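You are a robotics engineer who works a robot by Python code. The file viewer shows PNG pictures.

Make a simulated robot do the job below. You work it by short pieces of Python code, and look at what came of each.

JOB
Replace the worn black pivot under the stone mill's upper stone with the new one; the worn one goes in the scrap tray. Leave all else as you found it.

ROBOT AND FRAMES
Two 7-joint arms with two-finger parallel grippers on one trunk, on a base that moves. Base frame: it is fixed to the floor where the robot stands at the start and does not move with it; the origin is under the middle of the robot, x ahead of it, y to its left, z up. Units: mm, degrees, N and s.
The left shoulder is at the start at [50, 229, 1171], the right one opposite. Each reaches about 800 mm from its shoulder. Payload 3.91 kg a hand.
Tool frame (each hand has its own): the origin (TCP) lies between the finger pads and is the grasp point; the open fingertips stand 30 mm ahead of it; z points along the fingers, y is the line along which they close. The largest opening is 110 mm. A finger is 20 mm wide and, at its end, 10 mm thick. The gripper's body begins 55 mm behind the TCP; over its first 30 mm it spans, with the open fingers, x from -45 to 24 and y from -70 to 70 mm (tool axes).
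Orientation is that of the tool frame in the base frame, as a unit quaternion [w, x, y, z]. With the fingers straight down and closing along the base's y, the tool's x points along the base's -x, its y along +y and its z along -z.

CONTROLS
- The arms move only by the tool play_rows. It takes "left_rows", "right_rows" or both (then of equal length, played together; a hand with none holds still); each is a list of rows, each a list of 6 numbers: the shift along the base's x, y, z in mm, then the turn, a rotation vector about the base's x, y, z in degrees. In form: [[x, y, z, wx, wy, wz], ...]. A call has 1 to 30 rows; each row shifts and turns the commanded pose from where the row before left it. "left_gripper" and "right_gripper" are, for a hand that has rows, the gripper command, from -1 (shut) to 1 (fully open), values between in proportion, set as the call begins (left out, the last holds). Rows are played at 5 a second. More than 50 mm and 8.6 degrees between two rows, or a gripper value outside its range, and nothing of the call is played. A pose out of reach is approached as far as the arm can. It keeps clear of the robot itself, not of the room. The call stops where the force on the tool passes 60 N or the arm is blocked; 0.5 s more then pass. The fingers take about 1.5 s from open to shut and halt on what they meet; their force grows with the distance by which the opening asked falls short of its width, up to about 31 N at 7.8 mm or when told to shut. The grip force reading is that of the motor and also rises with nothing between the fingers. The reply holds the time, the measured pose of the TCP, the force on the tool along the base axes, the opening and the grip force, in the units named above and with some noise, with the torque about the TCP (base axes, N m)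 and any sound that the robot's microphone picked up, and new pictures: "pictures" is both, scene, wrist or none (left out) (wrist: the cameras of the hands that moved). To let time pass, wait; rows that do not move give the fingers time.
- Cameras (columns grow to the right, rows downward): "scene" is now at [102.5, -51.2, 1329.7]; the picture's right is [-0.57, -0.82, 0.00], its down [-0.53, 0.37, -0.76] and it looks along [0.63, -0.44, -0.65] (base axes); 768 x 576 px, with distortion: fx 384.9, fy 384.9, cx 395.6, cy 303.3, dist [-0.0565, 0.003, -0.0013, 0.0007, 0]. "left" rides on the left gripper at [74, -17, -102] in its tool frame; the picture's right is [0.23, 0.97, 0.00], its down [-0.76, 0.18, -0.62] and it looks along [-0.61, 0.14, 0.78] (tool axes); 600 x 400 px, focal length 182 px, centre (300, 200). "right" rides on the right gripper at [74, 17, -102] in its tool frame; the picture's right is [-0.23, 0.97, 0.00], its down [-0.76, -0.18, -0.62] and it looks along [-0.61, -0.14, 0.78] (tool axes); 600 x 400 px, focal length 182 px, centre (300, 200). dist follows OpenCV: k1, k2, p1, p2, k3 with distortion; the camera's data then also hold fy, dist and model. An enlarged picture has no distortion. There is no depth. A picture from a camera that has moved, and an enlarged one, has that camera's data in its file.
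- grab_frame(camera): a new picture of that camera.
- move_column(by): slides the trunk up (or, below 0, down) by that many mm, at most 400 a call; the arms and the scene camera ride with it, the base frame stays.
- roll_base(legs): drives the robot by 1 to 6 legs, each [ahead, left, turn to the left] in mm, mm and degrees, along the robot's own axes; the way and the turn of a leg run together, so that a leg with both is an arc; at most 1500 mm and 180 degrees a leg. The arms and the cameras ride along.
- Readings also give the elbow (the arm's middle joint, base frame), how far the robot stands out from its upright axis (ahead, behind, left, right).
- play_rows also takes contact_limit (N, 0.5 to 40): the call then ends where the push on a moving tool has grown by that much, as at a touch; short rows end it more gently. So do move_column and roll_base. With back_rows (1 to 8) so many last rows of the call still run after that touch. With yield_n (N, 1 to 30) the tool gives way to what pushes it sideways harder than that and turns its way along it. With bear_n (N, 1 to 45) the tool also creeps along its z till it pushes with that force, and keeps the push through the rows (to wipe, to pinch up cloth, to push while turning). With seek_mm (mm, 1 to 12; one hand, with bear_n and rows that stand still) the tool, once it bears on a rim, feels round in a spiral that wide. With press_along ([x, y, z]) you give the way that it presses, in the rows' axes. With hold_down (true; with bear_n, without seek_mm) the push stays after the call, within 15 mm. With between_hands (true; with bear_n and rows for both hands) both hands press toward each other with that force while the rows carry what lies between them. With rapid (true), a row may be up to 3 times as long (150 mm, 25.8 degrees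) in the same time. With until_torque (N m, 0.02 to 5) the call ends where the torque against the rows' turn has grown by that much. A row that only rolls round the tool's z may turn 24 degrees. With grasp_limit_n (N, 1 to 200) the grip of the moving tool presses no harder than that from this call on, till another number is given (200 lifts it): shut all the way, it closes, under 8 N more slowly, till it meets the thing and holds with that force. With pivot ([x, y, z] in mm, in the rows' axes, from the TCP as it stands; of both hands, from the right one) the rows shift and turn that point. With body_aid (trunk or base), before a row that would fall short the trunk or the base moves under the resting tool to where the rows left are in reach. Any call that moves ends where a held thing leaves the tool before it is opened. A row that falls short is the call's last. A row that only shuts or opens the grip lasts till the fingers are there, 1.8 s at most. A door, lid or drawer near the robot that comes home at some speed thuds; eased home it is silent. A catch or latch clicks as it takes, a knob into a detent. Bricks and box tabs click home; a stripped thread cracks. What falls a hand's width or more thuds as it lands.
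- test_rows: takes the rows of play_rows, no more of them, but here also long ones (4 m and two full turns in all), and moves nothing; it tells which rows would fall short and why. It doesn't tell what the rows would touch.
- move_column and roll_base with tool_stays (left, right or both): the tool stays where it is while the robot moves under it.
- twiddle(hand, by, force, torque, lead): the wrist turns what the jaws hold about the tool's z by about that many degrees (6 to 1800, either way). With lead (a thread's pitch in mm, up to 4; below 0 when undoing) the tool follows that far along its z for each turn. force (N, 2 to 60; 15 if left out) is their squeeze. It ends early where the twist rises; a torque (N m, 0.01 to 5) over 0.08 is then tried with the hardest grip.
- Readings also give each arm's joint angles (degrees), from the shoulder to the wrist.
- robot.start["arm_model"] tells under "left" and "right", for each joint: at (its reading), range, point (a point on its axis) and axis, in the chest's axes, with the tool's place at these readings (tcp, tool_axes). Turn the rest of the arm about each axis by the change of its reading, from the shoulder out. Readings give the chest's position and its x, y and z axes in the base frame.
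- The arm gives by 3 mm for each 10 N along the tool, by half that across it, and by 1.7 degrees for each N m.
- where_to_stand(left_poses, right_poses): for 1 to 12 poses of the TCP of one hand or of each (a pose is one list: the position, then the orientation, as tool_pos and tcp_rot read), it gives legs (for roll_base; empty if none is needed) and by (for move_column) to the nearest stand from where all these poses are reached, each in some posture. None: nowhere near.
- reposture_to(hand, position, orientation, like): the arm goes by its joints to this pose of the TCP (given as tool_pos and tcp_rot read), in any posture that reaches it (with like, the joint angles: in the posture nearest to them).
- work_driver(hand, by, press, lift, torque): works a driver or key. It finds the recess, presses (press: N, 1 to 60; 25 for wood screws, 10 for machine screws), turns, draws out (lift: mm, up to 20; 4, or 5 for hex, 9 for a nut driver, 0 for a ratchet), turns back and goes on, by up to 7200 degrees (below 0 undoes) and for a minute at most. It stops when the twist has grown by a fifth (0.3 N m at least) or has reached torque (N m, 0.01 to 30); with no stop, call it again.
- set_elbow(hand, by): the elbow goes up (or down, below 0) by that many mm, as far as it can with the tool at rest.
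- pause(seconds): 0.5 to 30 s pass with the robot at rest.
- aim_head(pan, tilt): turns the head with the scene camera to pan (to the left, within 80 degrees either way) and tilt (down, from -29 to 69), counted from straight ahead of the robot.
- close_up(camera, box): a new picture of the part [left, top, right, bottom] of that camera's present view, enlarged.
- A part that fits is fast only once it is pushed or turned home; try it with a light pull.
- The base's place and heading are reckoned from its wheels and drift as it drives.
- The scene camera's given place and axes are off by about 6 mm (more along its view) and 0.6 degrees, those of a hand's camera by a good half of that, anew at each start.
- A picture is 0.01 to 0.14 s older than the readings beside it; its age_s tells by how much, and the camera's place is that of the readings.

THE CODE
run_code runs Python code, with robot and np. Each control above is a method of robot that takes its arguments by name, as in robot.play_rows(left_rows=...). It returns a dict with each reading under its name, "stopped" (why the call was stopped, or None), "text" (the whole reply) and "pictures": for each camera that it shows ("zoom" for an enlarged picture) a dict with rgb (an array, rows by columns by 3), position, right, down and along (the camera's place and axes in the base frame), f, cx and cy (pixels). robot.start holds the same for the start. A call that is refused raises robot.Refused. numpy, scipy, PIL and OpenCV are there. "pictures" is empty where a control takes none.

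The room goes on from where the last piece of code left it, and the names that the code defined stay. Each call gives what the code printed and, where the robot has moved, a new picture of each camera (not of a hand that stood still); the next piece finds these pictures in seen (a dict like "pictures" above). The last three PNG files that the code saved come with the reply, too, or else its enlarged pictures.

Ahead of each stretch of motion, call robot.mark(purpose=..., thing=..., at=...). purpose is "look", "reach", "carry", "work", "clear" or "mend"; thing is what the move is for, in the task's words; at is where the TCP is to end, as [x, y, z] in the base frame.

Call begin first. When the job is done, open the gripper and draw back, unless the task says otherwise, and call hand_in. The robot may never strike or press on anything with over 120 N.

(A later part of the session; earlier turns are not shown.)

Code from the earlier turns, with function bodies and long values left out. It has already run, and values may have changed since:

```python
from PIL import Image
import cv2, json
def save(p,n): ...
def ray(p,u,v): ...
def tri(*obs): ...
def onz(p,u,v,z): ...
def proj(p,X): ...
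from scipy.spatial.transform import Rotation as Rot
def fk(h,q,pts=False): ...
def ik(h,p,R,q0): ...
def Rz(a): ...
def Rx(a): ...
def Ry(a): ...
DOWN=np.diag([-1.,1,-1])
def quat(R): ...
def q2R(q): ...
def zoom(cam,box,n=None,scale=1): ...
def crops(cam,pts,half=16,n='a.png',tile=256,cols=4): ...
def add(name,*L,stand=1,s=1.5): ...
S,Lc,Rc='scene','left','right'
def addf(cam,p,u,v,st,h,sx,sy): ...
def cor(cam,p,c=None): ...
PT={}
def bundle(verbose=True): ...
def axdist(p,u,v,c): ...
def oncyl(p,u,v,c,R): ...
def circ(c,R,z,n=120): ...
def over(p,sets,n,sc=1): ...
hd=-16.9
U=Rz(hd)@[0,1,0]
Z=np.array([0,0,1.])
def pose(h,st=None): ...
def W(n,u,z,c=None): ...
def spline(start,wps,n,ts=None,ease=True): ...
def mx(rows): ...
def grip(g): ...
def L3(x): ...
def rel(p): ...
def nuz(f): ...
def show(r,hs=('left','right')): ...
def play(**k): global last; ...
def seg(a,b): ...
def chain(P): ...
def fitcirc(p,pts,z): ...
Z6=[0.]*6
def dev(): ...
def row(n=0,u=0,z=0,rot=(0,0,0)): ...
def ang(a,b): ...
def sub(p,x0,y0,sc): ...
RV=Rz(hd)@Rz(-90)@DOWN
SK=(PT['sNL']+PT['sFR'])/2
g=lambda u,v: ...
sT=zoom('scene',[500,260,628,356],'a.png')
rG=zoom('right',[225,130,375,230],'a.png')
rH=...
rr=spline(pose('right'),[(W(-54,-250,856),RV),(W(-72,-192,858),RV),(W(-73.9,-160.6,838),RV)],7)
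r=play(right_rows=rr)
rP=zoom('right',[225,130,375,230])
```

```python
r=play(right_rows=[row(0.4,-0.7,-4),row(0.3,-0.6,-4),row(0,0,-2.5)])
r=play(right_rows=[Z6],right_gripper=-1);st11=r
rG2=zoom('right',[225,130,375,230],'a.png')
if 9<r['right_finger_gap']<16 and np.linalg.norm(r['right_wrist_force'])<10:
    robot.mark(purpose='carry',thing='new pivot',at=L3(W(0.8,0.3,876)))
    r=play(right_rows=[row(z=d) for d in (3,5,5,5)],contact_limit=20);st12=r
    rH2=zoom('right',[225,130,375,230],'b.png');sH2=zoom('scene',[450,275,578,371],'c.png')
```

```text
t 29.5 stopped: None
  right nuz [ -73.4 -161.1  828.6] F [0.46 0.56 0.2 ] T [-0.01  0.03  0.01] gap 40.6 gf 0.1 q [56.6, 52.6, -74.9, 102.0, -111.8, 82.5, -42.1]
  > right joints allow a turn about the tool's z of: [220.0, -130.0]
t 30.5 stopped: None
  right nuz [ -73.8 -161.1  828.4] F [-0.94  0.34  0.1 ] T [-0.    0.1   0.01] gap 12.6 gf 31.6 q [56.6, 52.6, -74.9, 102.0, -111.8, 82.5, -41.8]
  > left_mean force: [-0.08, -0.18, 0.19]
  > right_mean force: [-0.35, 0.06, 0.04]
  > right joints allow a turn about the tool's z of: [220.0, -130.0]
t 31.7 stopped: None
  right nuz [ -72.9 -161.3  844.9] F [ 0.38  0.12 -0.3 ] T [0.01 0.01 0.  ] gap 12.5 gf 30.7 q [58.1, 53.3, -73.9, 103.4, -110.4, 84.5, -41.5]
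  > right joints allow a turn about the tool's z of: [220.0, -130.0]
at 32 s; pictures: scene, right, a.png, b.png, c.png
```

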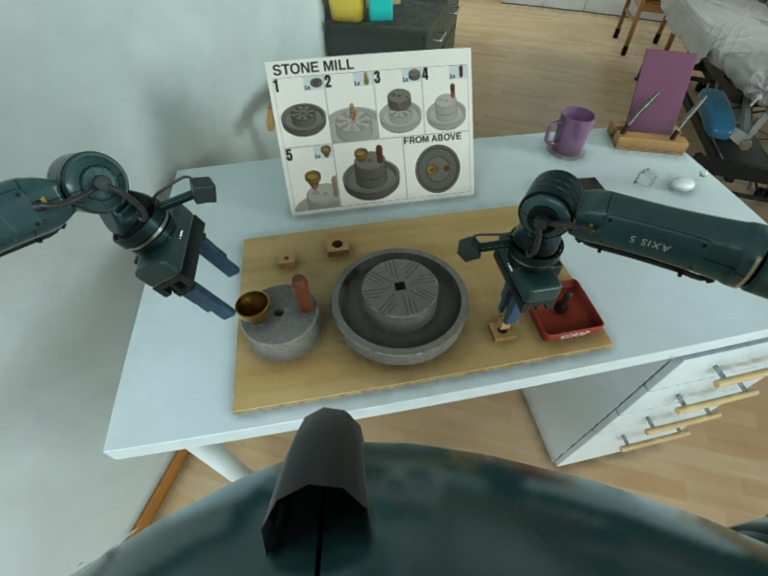

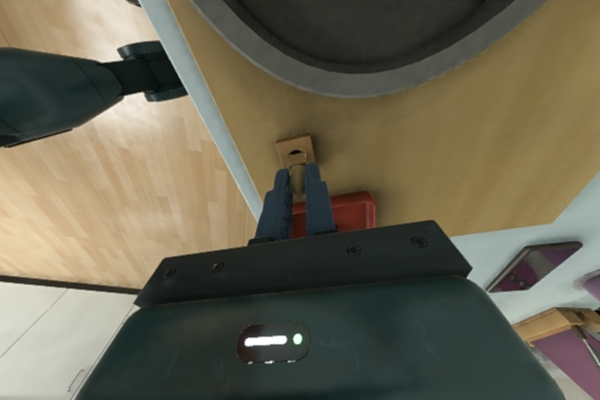

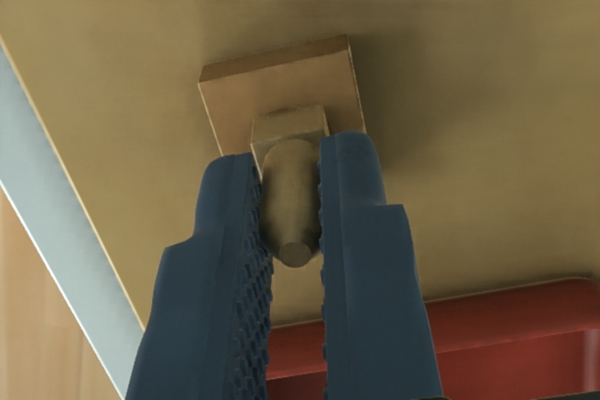

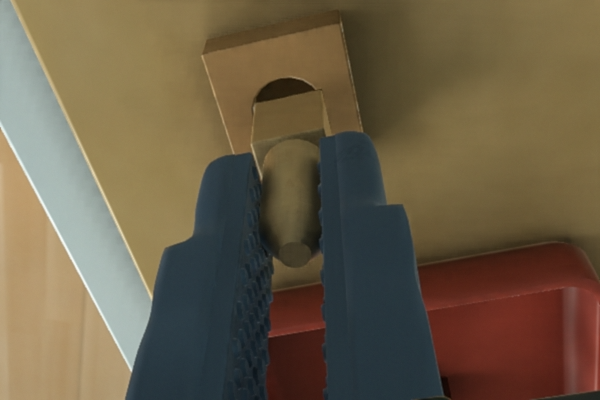

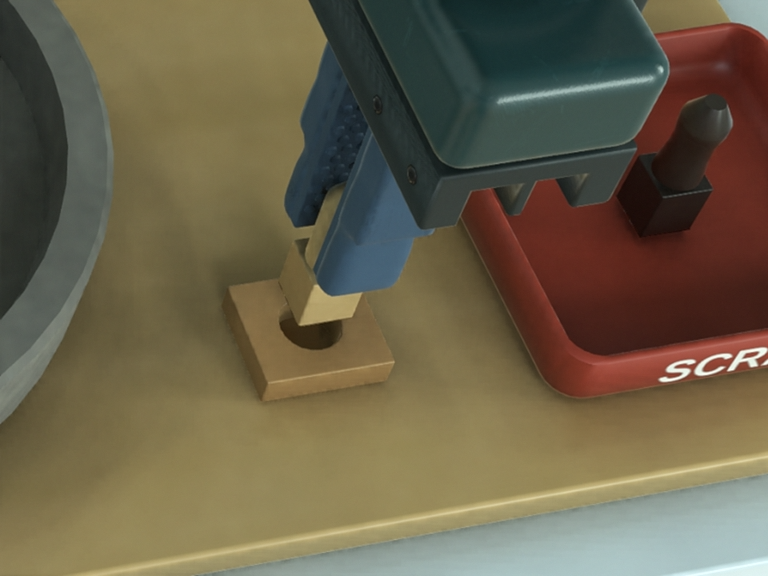

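```python
rr=spline(pose('right'),[(W(-58,-128,896),RV),(W(-20,-45,917),RV),(W(1,0.2,903),RV)],9);print(mx(rr))
r=play(right_rows=rr);st13=r
print(nuz(np.degrees(Rot.from_matrix(pose('right')[1]@RV.T).as_rotvec())))
def big(p,x0,y0,w,h,sc,n=None,gam=0.75):
    im=cv2.resize(p['rgb'][y0:y0+h,x0:x0+w],None,fx=sc,fy=sc,interpolation=cv2.INTER_CUBIC);im=(255*(im/255.)**gam).astype(np.uint8)
    q=sub(p,x0,y0,sc);q['rgb']=im
    if n: save(q,n)
    return q
rI=zoom('right',[225,130,375,230]);rI4=big(rI,200,70,200,210,4,'a.png')
sI=zoom('scene',[336,230,464,326]);sI5=big(sI,310,260,160,130,5,'b.png')
rG4=big(rG,200,70,200,210,4);rH4=big(rH,200,70,200,210,4);Image.fromarray(np.hstack([rG4['rgb'],rH4['rgb']])).save('c.png')
```

```text
(np.float64(32.5), np.float64(0.1))
t 33.9 stopped: None
  right nuz [ 7.000e-01 -1.400e+00  9.047e+02] F [ 0.84 -0.37 -0.5 ] T [-0.02  0.    0.02] gap 12.5 gf 30.6 q [69.8, 23.2, -74.3, 83.0, -109.3, 94.7, -33.5]
  > right joints allow a turn about the tool's z of: [220.0, -140.0]
[ 0.    0.   -0.19]
at 34 s; pictures: scene, right, a.png, b.png, c.png
```

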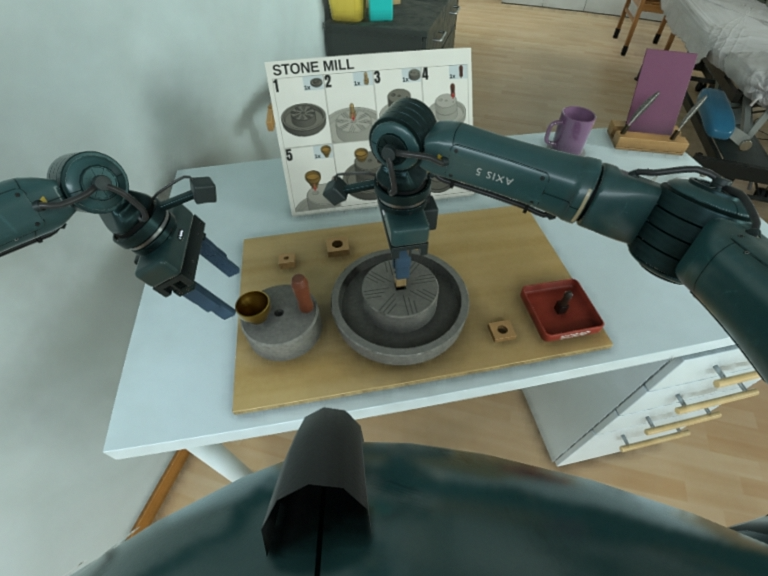

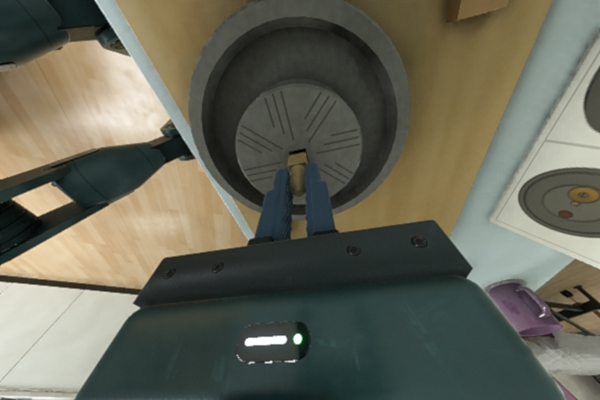

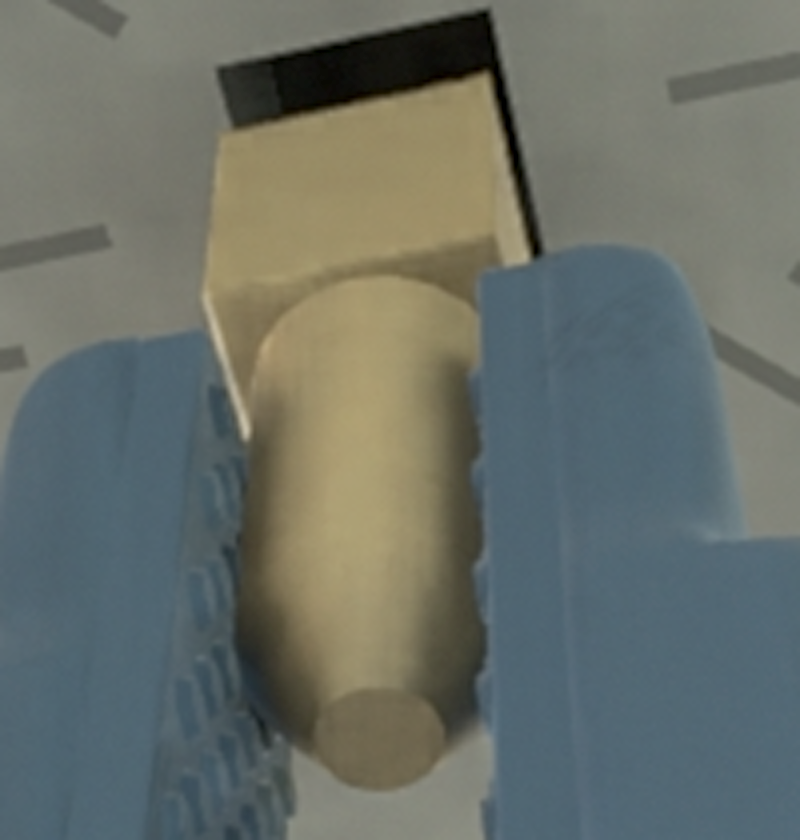

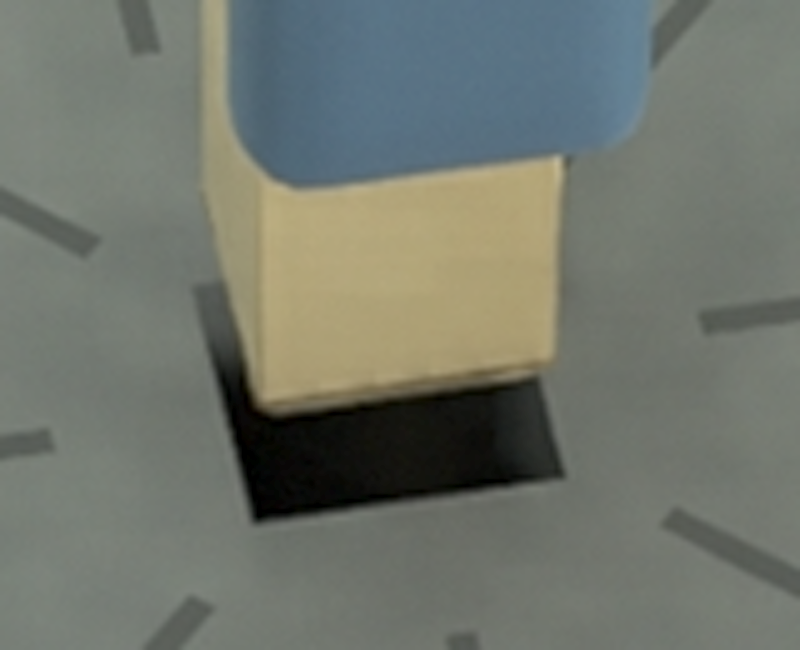

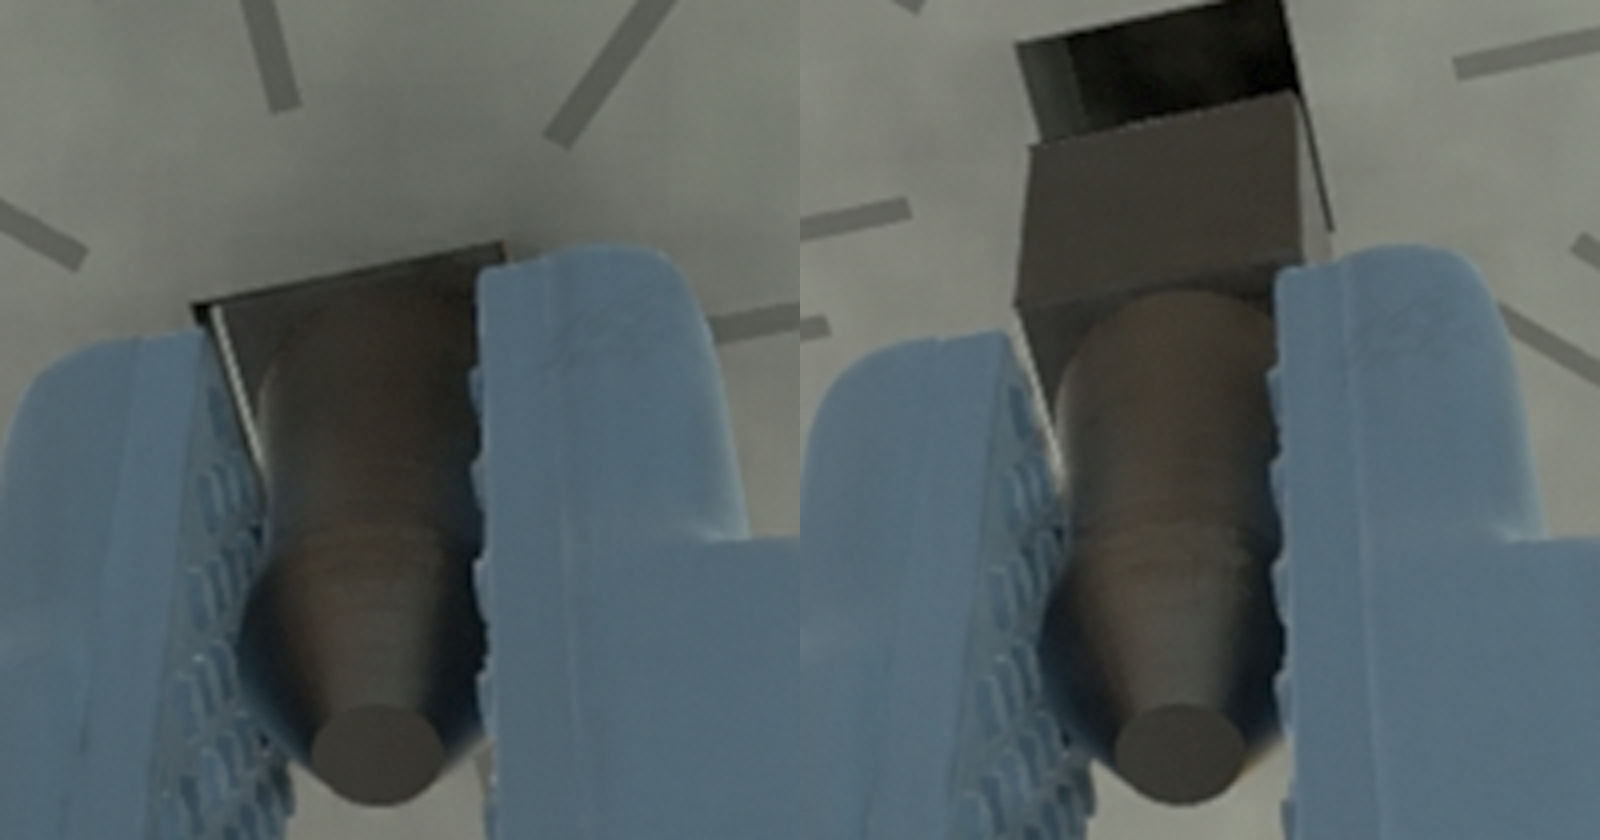

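```python
sc_,rc_=cor(S,sI5),cor(Rc,rI4)
sNL=rel(tri((sc_,253,523),(rc_,216,68))[0]);sFL=rel(tri((sc_,193,288),(rc_,490,8))[0])
pNL=rel(tri((sc_,261,403),(rc_,219,133))[0]);pFL=rel(tri((sc_,202,186),(rc_,489,70))[0])
print(sNL,sFL,pNL,pFL)
sNR=rel(onz(sc_,567,477,sNL[2]));pNR=rel(onz(sc_,555,359,pNL[2]));print(sNR,pNR)
print('dn',(sNL[0]+sFL[0]-pNL[0]-pFL[0])/2,'du',(sNL[1]+sNR[1]-pNL[1]-pNR[1])/2)
```

```text
[ -8.    8.3 840.5] [  8.9   8.4 840.5] [ -7.3   7.8 849.4] [  8.7   8.  848.9]
[ -8.   -8.8 840.5] [ -7.2  -8.1 849.4]
dn -0.25 du -0.10000000000000053
at 34 s; pictures: none, as the robot has not moved
```

```python
robot.mark(purpose='work',thing='new pivot',at=L3(W(0.6,-1,876)))
r=play(right_rows=[row(-0.1,0,-4),row(-0.1,0,-3),row(z=-2),row(z=-2),row(z=-3),row(z=-4),row(z=-4),row(z=-3),row(z=-2),row(z=-2),row(z=-2),row(z=-2),row(z=-2)],contact_limit=8);st14=r
rI=zoom('right',[225,130,375,230]);rI4=big(rI,200,70,200,210,4,'a.png')
sI=zoom('scene',[336,230,464,326]);sI5=big(sI,310,280,160,130,5,'b.png')
```

```text
t 35.5 stopped: stopped in row 6 (right hand): the force on the tool changed by as much as was asked; the commanded pose now lies on the row's line, as far along as the tool got
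  right nuz [6.000e-01 2.000e-01 8.974e+02] F [-0.86  0.78  0.1 ] T [-0.03 -0.01  0.  ] gap 12.5 gf 31.0 q [69.3, 22.9, -74.7, 82.6, -109.8, 94.0, -33.5]
  > right joints allow a turn about the tool's z of: [220.0, -140.0]
  > stopped in row 6 (right hand): the force on the tool changed by as much as was asked; the commanded pose now lies on the row's line, as far along as the tool got
at 36 s; pictures: scene, right, a.png, b.png
```

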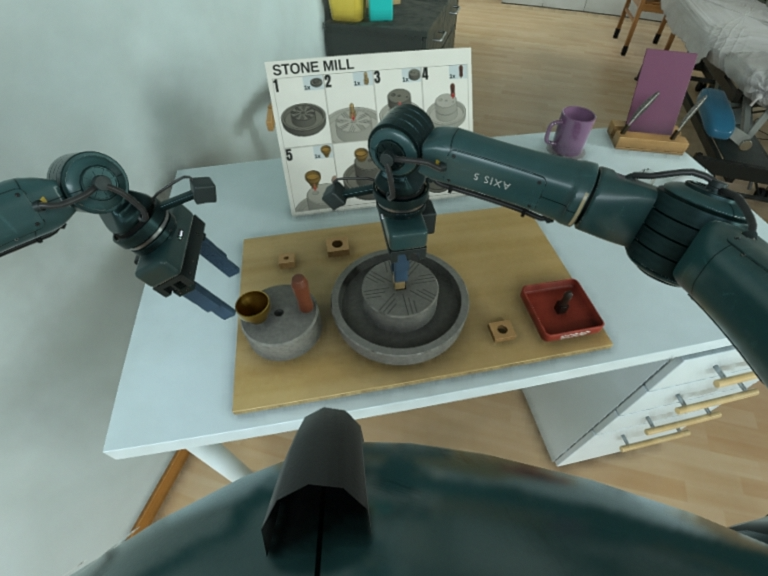

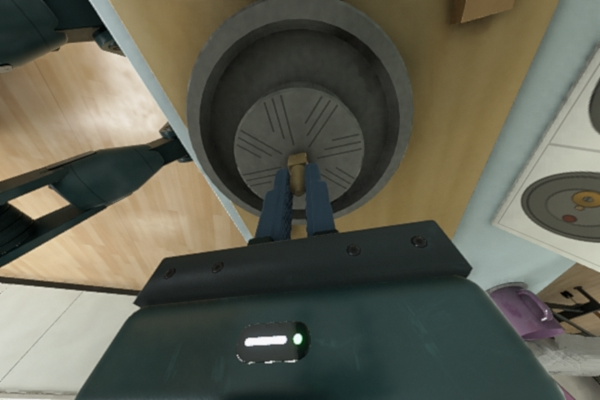

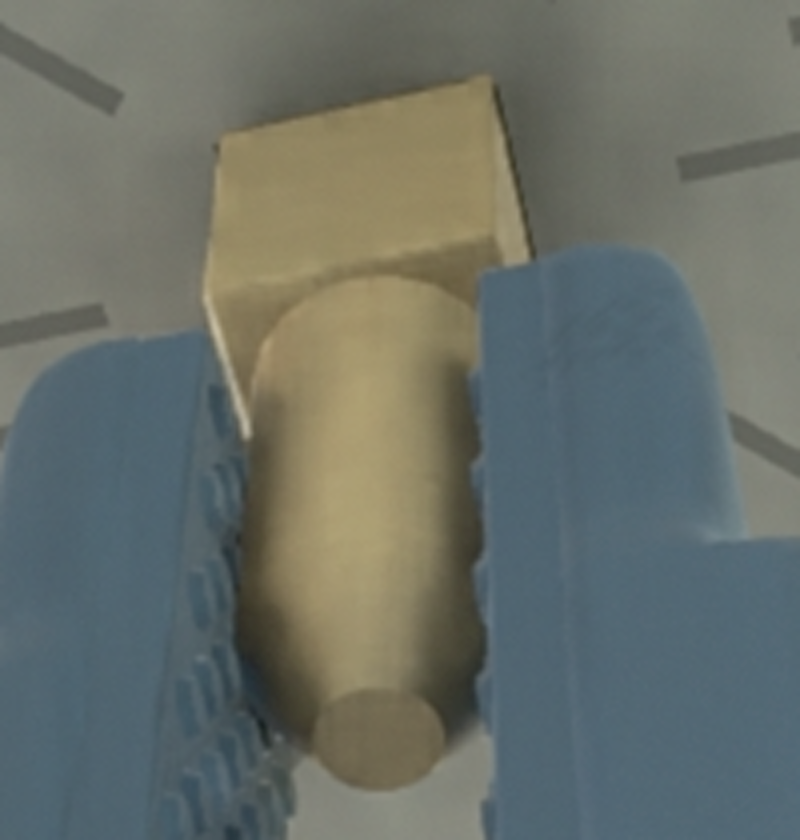

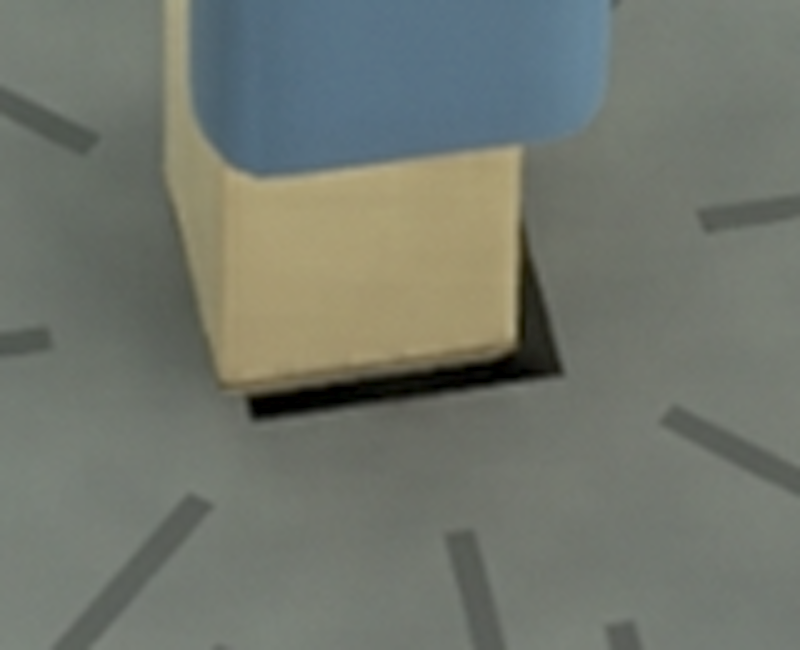

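```python
sc_,rc_=cor(S,sI5),cor(Rc,rI4)
sNL=rel(tri((sc_,251,421),(rc_,212,146))[0]);pNL=rel(tri((sc_,219,385),(rc_,220,135))[0])
sNR=rel(onz(sc_,565,374,sNL[2]));pNR=rel(onz(sc_,517,341,pNL[2]));print(sNL,pNL,sNR,pNR)
du=(sNL[1]+sNR[1]-pNL[1]-pNR[1])/2;dn=sNL[0]+0.5-pNL[0];print(dn,du)
robot.mark(purpose='work',thing='new pivot',at=L3(W(0.6,-1,876)))
r=play(right_rows=[row(dn,du,0.3),row(z=-1),row(z=-2),row(z=-2),row(z=-3),row(z=-4),row(z=-4),row(z=-3),row(z=-2),row(z=-2),row(z=-2),row(z=-2),row(z=-2)],contact_limit=8);st14=r
rI=zoom('right',[225,130,375,230]);rI4=big(rI,200,70,200,210,4,'a.png')
sI=zoom('scene',[336,230,464,326]);sI5=big(sI,310,280,160,130,5,'b.png')
```

```text
[ -8.5   8.2 841.4] [ -7.5   9.8 843.6] [ -8.6  -8.4 841.4] [ -7.7  -6.  843.6]
-0.5 -2.000000000000001
t 38.7 stopped: stopped in row 13 (right hand): the force on the tool changed by as much as was asked; the commanded pose now lies on the row's line, as far along as the tool got
  right nuz [ 4.000e-01 -5.000e-01  8.745e+02] F [1.08 0.22 1.1 ] T [-0.01 -0.06  0.  ] gap 12.5 gf 30.4 q [67.5, 23.1, -75.9, 81.8, -111.2, 91.6, -34.1]
  > right joints allow a turn about the tool's z of: [220.0, -140.0]
  > stopped in row 13 (right hand): the force on the tool changed by as much as was asked; the commanded pose now lies on the row's line, as far along as the tool got
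at 39 s; pictures: scene, right, a.png, b.png
```

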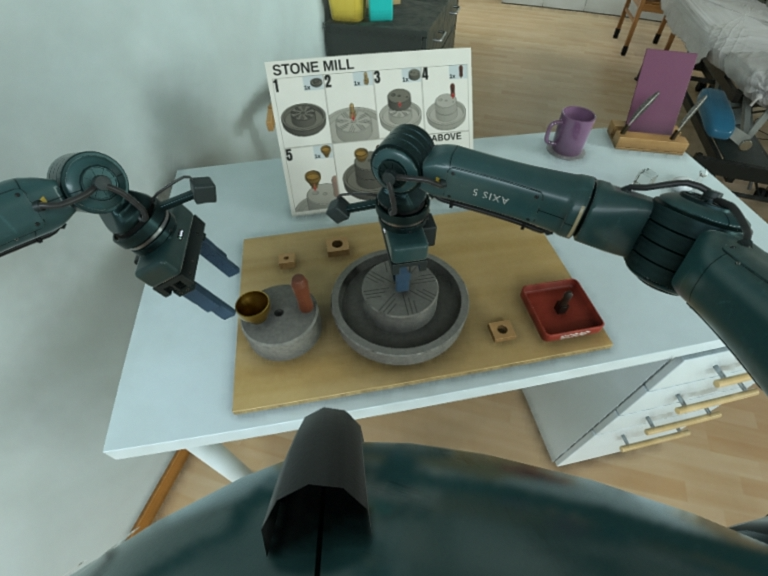

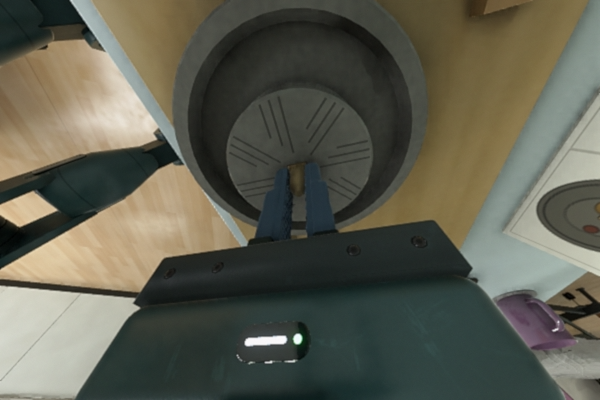

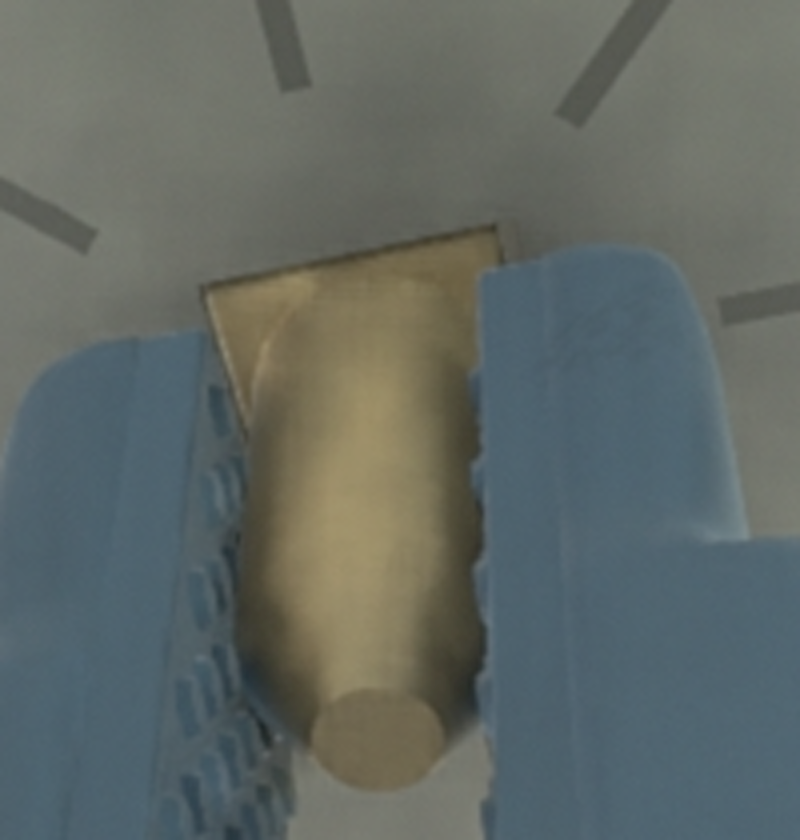

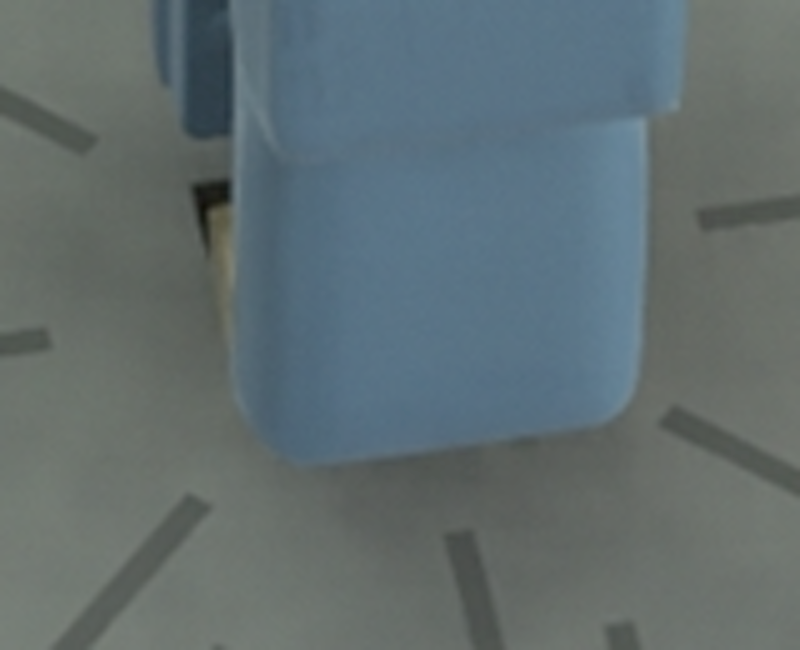

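```python
C2=PT['hole2'].copy();HOP2=W(-4.5,229.4,854.4);HT2=PT['htop2'];MC=SK.copy()
psi=-38;thL,thR=35,25;zc=799
A=Rz(psi)@U
RL2=Rz(hd+psi)@Rx(-thL)@Rz(90)@DOWN; RR2=Rz(hd+psi)@Rx(thR)@Rz(-90)@DOWN
ctr=np.array([C2[0],C2[1],zc])
GL=ctr+A*np.sqrt(62**2-55.5**2)-RL2@[10,0,29];GR=ctr-A*62-RR2@[10,0,29]
print(rel(GL),rel(GR))
def box(x,y,z,st=4):
    g=[np.linspace(a,b,max(2,int((b-a)/st)+1)) for a,b in (x,y,z)];return np.stack(np.meshgrid(*g),-1).reshape(-1,3)
def handpts(gap,h):
    F=[]
    for s in (1,-1): F+= [box((-10,10),(gap/2,gap/2+10),(0,30),2.5)*[1,s,1],box((-11,11),(gap/2,gap/2+17),(-55,3))*[1,s,1]]
    B=[box((-45,24),(-78,78),(-130,-55),6),box((50,100),(-22,22),(-135,-88),6)+[0,17 if h=='right' else -17,0]]
    return np.vstack(F),np.vstack(B)
def dcyl(P,c,R,zt):
    dr=np.linalg.norm(P[:,:2]-c[:2],axis=1)-R;dz=P[:,2]-zt
    return np.where((dr>0)&(dz>0),np.hypot(dr,dz),np.maximum(dr,dz)).min()
OB={'basin':(MC,115,812),'lower':(MC,62,841),'pin':(MC,7,872),'stone':(C2,62,821),'hopper':(HOP2,26.5,855),'handle':(HT2,13,892)}
def walk(start,rows):
    p,R=start;out=[]
    for w in rows:
        for k in range(3): p=p+np.array(w[:3])/3;R=Rot.from_rotvec(np.radians(w[3:])/3).as_matrix()@R;out.append((p,R))
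    return out
def clear(h,start,rows,gap):
    F,B=handpts(gap,h);P=np.vstack([F,B]);Ws=walk(start,rows)
    return {k:round(float(min(dcyl(P@R.T+p,*o) for p,R in Ws)),1) for k,o in OB.items()}
PL=GL+A*22+Z*62;PR=GR-A*8+Z*52
pr0=pose('right');pl0=pose('left')
rr1=spline(pr0,[(W(0,12,912),RV),(W(-25,70,915),Rz(hd+psi*.55)@Rx(thR*.55)@Rz(-90)@DOWN),(PR,RR2)],12)
lr1=spline(pl0,[(PL,RL2)],12)
print(mx(rr1),mx(lr1))
rr2=spline((PR,RR2),[(GR-A*3,RR2)],5);lr2=spline((PL,RL2),[(GL+A*5,RL2)],5)
print('R',clear('right',pr0,rr1,40),clear('right',(PR,RR2),rr2,0))
print('L',clear('left',pl0,lr1,110),clear('left',(PL,RL2),lr2,110))
BL=handpts(110,'left')[1]@RL2.T+GL;BR=handpts(0,'right')[1]@RR2.T+GR
from scipy.spatial import cKDTree
print('hand gap',cKDTree(BL).query(BR)[0].min())
D=MC-C2;D[2]=0
tail=[row(z=118),L3(np.r_[D,0,0,0]),row(z=-50)]
print(robot.test_rows(left_rows=lr1+lr2+tail,right_rows=rr1+rr2+tail)['text'])
print(np.round(rr1,1)[:5])
```

```text
[ 30.4 239.1 817. ] [-53.2 132.1 821.1]
(np.float64(19.9), np.float64(5.8)) (np.float64(5.9), np.float64(4.3))
R {'basin': 29.6, 'lower': 8.9, 'pin': 12.8, 'stone': 30.7, 'hopper': 66.4, 'handle': 23.6} {'basin': 7.0, 'lower': 10.9, 'pin': 38.5, 'stone': 2.6, 'hopper': 62.2, 'handle': 23.7}
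L {'basin': 107.8, 'lower': 150.7, 'pin': 204.5, 'stone': 36.3, 'hopper': 16.4, 'handle': 73.2} {'basin': 80.2, 'lower': 133.2, 'pin': 188.2, 'stone': 1.7, 'hopper': 8.1, 'handle': 57.2}
hand gap 51.01212190758645
every row is in reach
[[ 1.5  3.7 16.3  0.   0.   0. ]
 [ 1.6  5.9 18.9  0.   0.   0. ]
 [ 0.   8.7  3.   1.5 -0.8 -2.5]
 [-0.8 11.5  1.   2.5 -1.3 -4.2]
 [-1.6 13.9  0.7  2.7 -1.4 -4.6]]
at 39 s; pictures: scene
```

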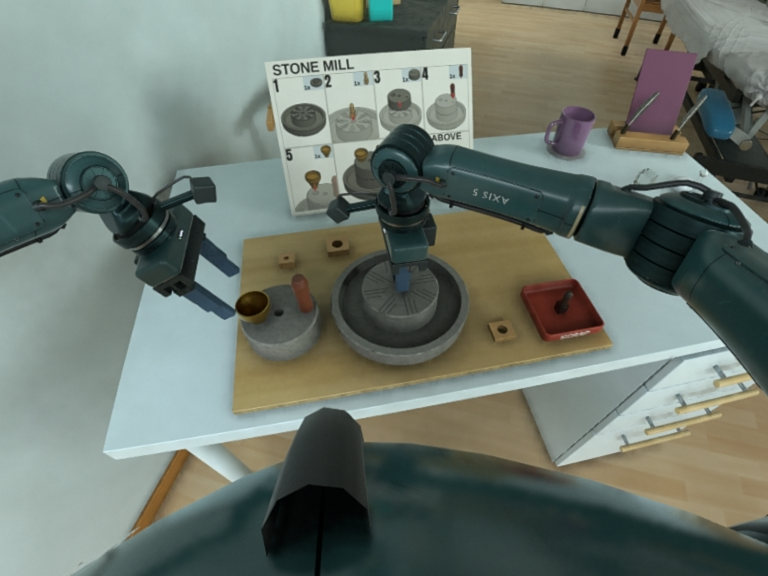

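```python
robot.mark(purpose='clear',thing='new pivot',at=L3(W(0,12,912)))
r=play(right_rows=[Z6],right_gripper=grip(34))
r=play(right_rows=spline(pose('right'),[(W(0,12,912),RV)],3))
robot.mark(purpose='reach',thing='upper stone',at=L3(GR))
rr1=spline(pose('right'),[(W(-25,70,915),Rz(hd+psi*.55)@Rx(thR*.55)@Rz(-90)@DOWN),(PR,RR2)],9)
lr1=spline(pose('left'),[(PL,RL2)],9);print(mx(rr1),mx(lr1))
r=play(left_rows=lr1,right_rows=rr1,left_gripper=1,right_gripper=-1);st15=r
print(rel(PL),rel(PR))
def dev2(): return [nuz(np.degrees(Rot.from_matrix(pose(h)[1]@R.T).as_rotvec())) for h,R in (('left',RL2),('right',RR2))]
print(dev2())
rB2=zoom('right',[170,0,440,180]);lB2=zoom('left',[180,20,450,200])
sets=[circ(C2,62,818.6),circ(C2,7.5,820.6,20)]
over(cor(Rc,rB2),sets,'a.png',2);over(cor(Lc,lB2),sets,'b.png',2)
sP3=zoom('scene',[336,240,464,336],'c.png')
```

```text
t 39.5 stopped: None
  right nuz [ 3.000e-01 -6.000e-01  8.744e+02] F [ 0.59 -0.55  0.3 ] T [ 0.   -0.01  0.03] gap 33.6 gf 0.1 q [67.5, 23.1, -75.9, 81.8, -111.1, 91.6, -34.1]
  > left_mean force: [0.04, -0.02, 0.06]
  > right_mean force: [0.1, -0.14, 0.24]
  > right joints allow a turn about the tool's z of: [220.0, -140.0]
t 40.5 stopped: None
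  right nuz [-5.000e-01  1.070e+01  9.139e+02] F [ 0.08  0.44 -0.6 ] T [-0.01 -0.01  0.04] gap 33.6 gf 0.0 q [70.8, 21.9, -74.5, 83.2, -108.8, 95.5, -32.4]
  > right joints allow a turn about the tool's z of: [210.0, -140.0]
(np.float64(22.4), np.float64(6.8)) (np.float64(7.9), np.float64(5.8))
t 42.7 stopped: None
  left nuz [ 43.2 256.4 877.2] F [-0.19 -0.06  0.1 ] T [-0.01 -0.    0.  ] gap 110.2 gf 0.1 q [74.8, 22.6, -85.8, 41.9, -64.9, 90.5, -111.7]
  right nuz [-60.6 126.1 874. ] F [0.55 0.59 0.1 ] T [0.03 0.05 0.02] gap 0.0 gf 24.2 q [54.9, 19.0, -72.4, 100.9, -131.1, 76.8, 22.2]
  > left joints allow a turn about the tool's z of: [60.0, -290.0]
  > right joints allow a turn about the tool's z of: [180.0, -240.0]
[ 43.9 256.4 879. ] [-58.1 125.8 873.1]
[array([-0.37, -0.2 , -0.05]), array([-0.08,  0.13, -0.15])]
at 43 s; pictures: scene, right, left, a.png, b.png, c.png
```

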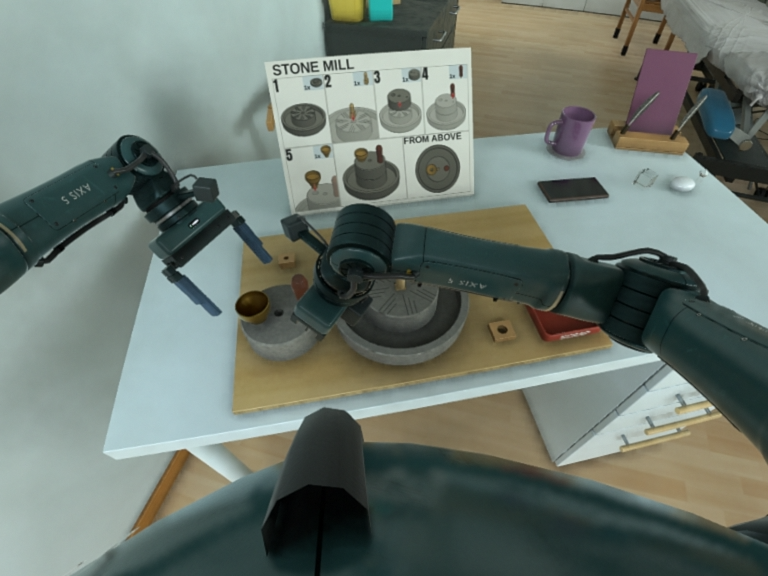

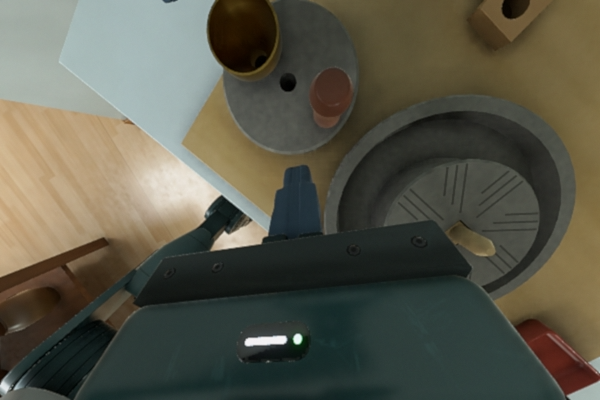

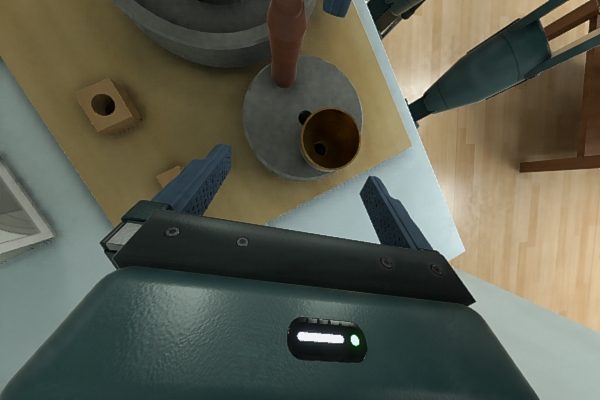

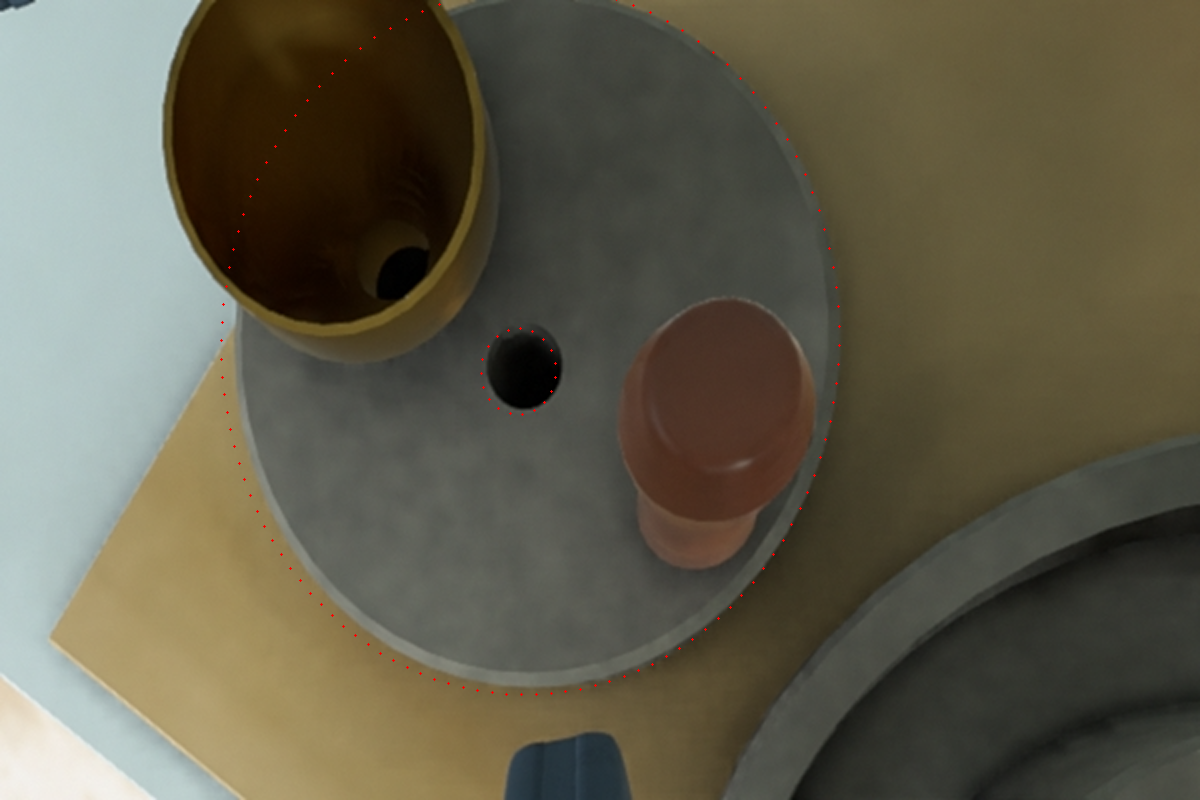

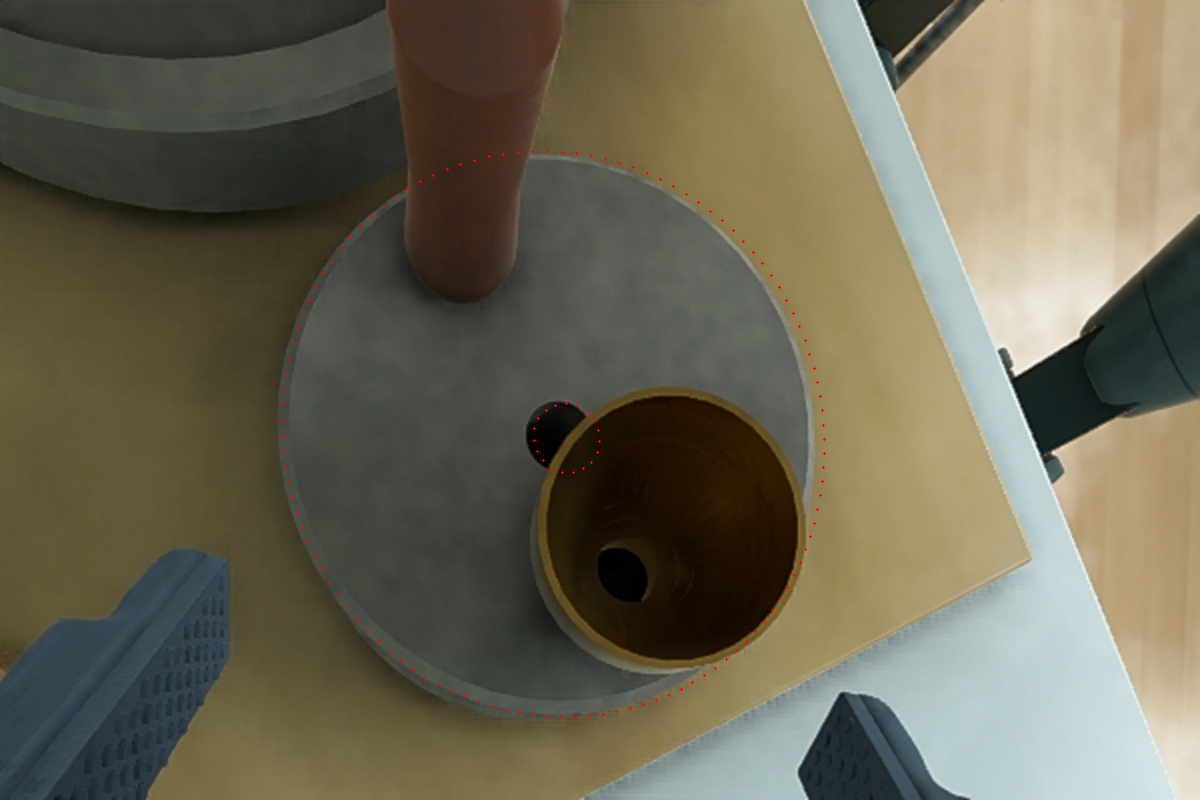

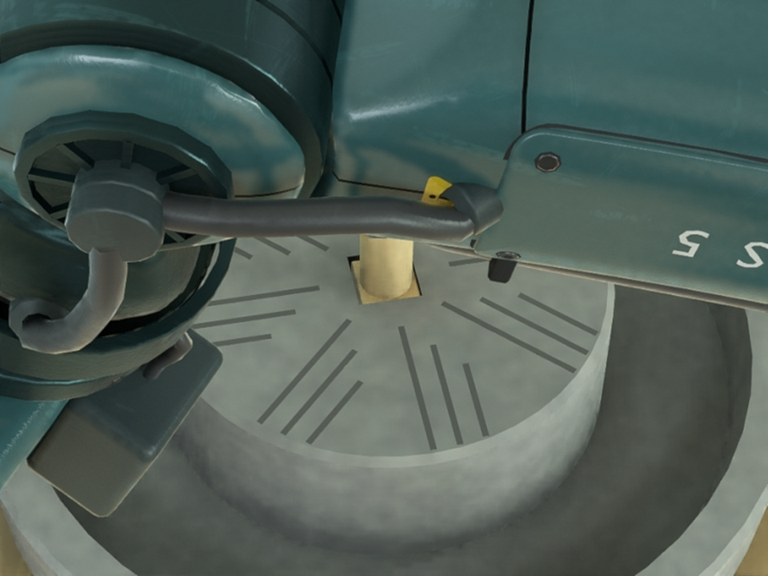

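```python
cR_=onz(cor(Rc,rB2),524.5/2,365/2,819.5);cL_=onz(cor(Lc,lB2),558/2,435/2,819.5);print(rel(cR_),rel(cL_))
zc=798
GL=np.r_[cL_[:2],zc]+A*np.sqrt(62**2-55.5**2)-RL2@[10,0,29];GR=np.r_[cR_[:2],zc]-A*62-RR2@[10,0,29]
print(rel(GL),rel(GR))
# commanded pose is about the mean of the aim and the reading
pl=(0.5*(PL+pose('left')[0]),RL2);pr=(0.5*(PR+pose('right')[0]),RR2)
robot.mark(purpose='reach',thing='upper stone',at=L3(GR))
r=play(left_rows=spline(pl,[(GL+A*9+Z*12,RL2),(GL+A*5,RL2)],6),right_rows=spline(pr,[(GR-A*3.5,RR2)],6));st16=r
ref_r2=zoom('right',[160,0,430,180],'a.png');ref_l2=zoom('left',[170,20,470,220],'b.png');ref_s2=zoom('scene',[180,230,400,395],'c.png')
```

```text
[-1.000e-01  1.976e+02  8.195e+02] [-8.000e-01  1.963e+02  8.195e+02]
[ 31.5 237.6 816. ] [-51.4 132.  820.1]
t 44.3 stopped: None
  left nuz [ 31.9 241.8 815.5] F [ 0.72  0.74 -0.8 ] T [ 0.02 -0.01 -0.02] gap 110.2 gf 0.1 q [68.9, 18.8, -86.4, 37.3, -66.4, 85.4, -115.3]
  right nuz [-51.7 129.1 818.6] F [ 0.15 -0.16 -0.3 ] T [0.01 0.01 0.  ] gap 0.0 gf 24.1 q [51.2, 17.5, -75.0, 93.5, -134.3, 69.7, 19.0]
  > left joints allow a turn about the tool's z of: [50.0, -290.0]
  > right joints allow a turn about the tool's z of: [180.0, -240.0]
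at 44 s; pictures: scene, right, left, a.png, b.png, c.png
```

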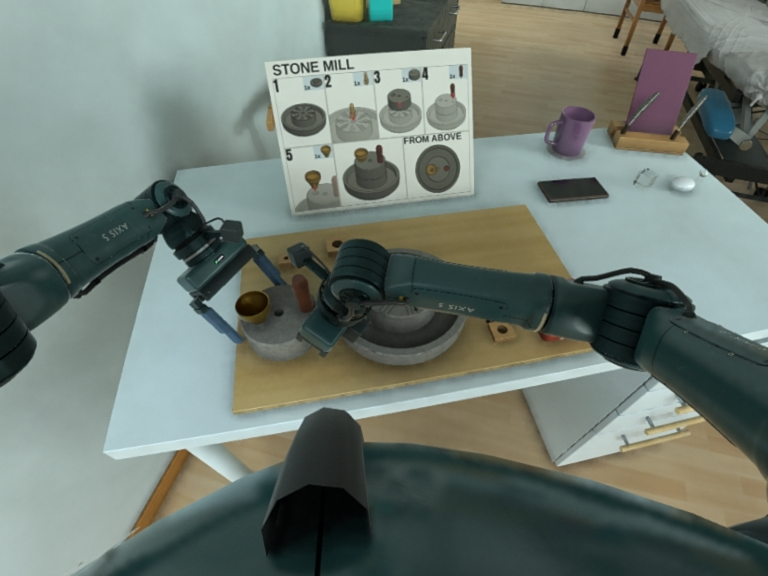

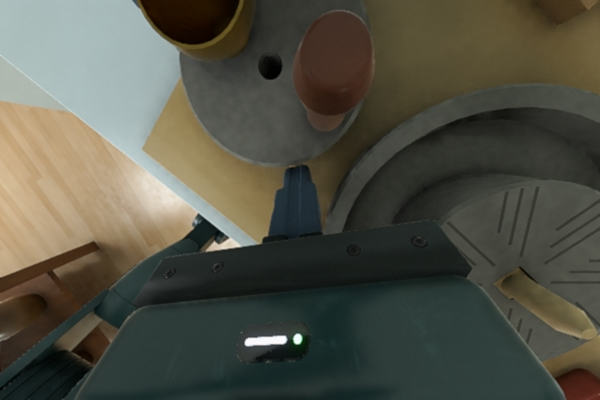

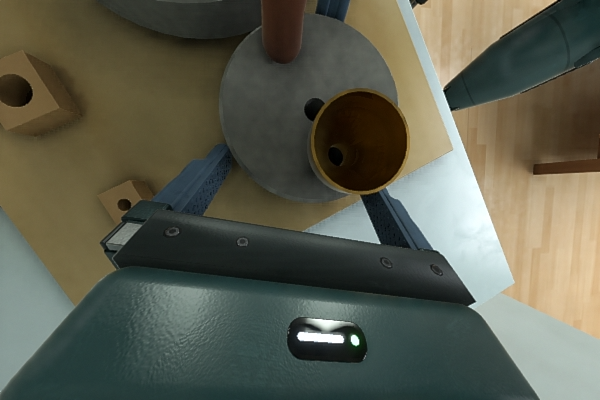

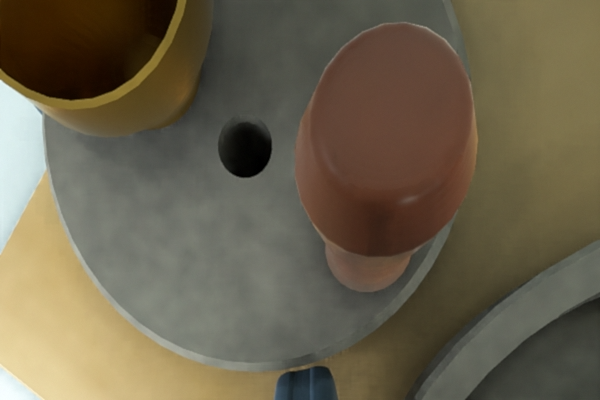

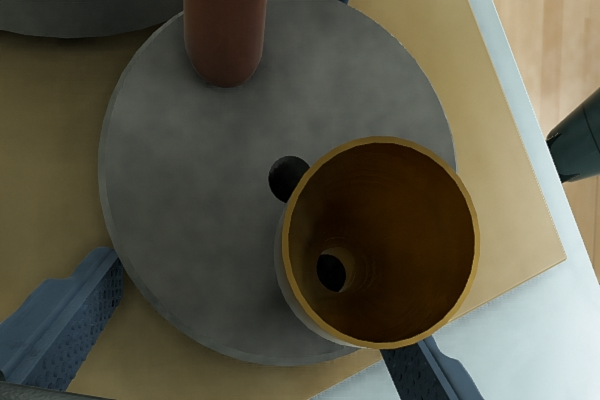

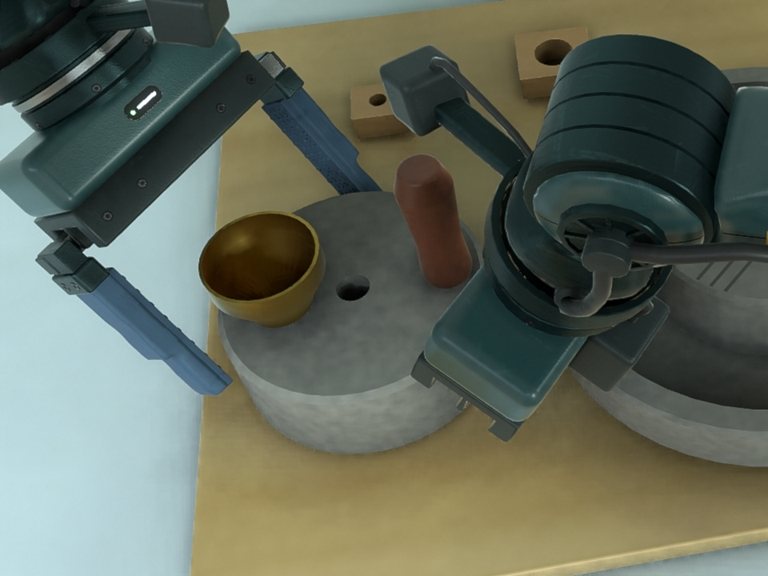

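```python
Bv=np.cross(A,Z)  # lateral, mostly +N
def abz(v): v=np.array(v);return np.array([v@A,v@Bv,v[2]]).round(2)
X,e=tri((cor(Rc,ref_r2),245,146),(cor(Lc,ref_l2),289,179.5),(cor(S,ref_s2),353,288));print(rel(X),e)
for h,cam,p,uv in (('right',Rc,ref_r2,(245,146)),('left',Lc,ref_l2,(289,179.5))):
    T,R=pose(h);off=np.array([74,17 if h=='right' else -17,-102]);T2=p['position']-R@off
    c=onz(cor(cam,p),*uv,819.5);print(h,rel(c),abz(c-T),abz(c-T2))
print(dev2())
```

```text
[-2.000e-01  1.973e+02  8.183e+02] [0.1, 0.9, 0.9]
right [-3.000e-01  1.968e+02  8.195e+02] [84.98 -1.27  0.9 ] [85.22 -1.43 -1.01]
left [6.000e-01 1.968e+02 8.195e+02] [-54.73   3.09   4.  ] [-53.51   2.25   5.  ]
[array([-0.25, -0.25,  0.17]), array([-0.19,  0.2 ,  0.07])]
at 44 s; pictures: none, as the robot has not moved
```

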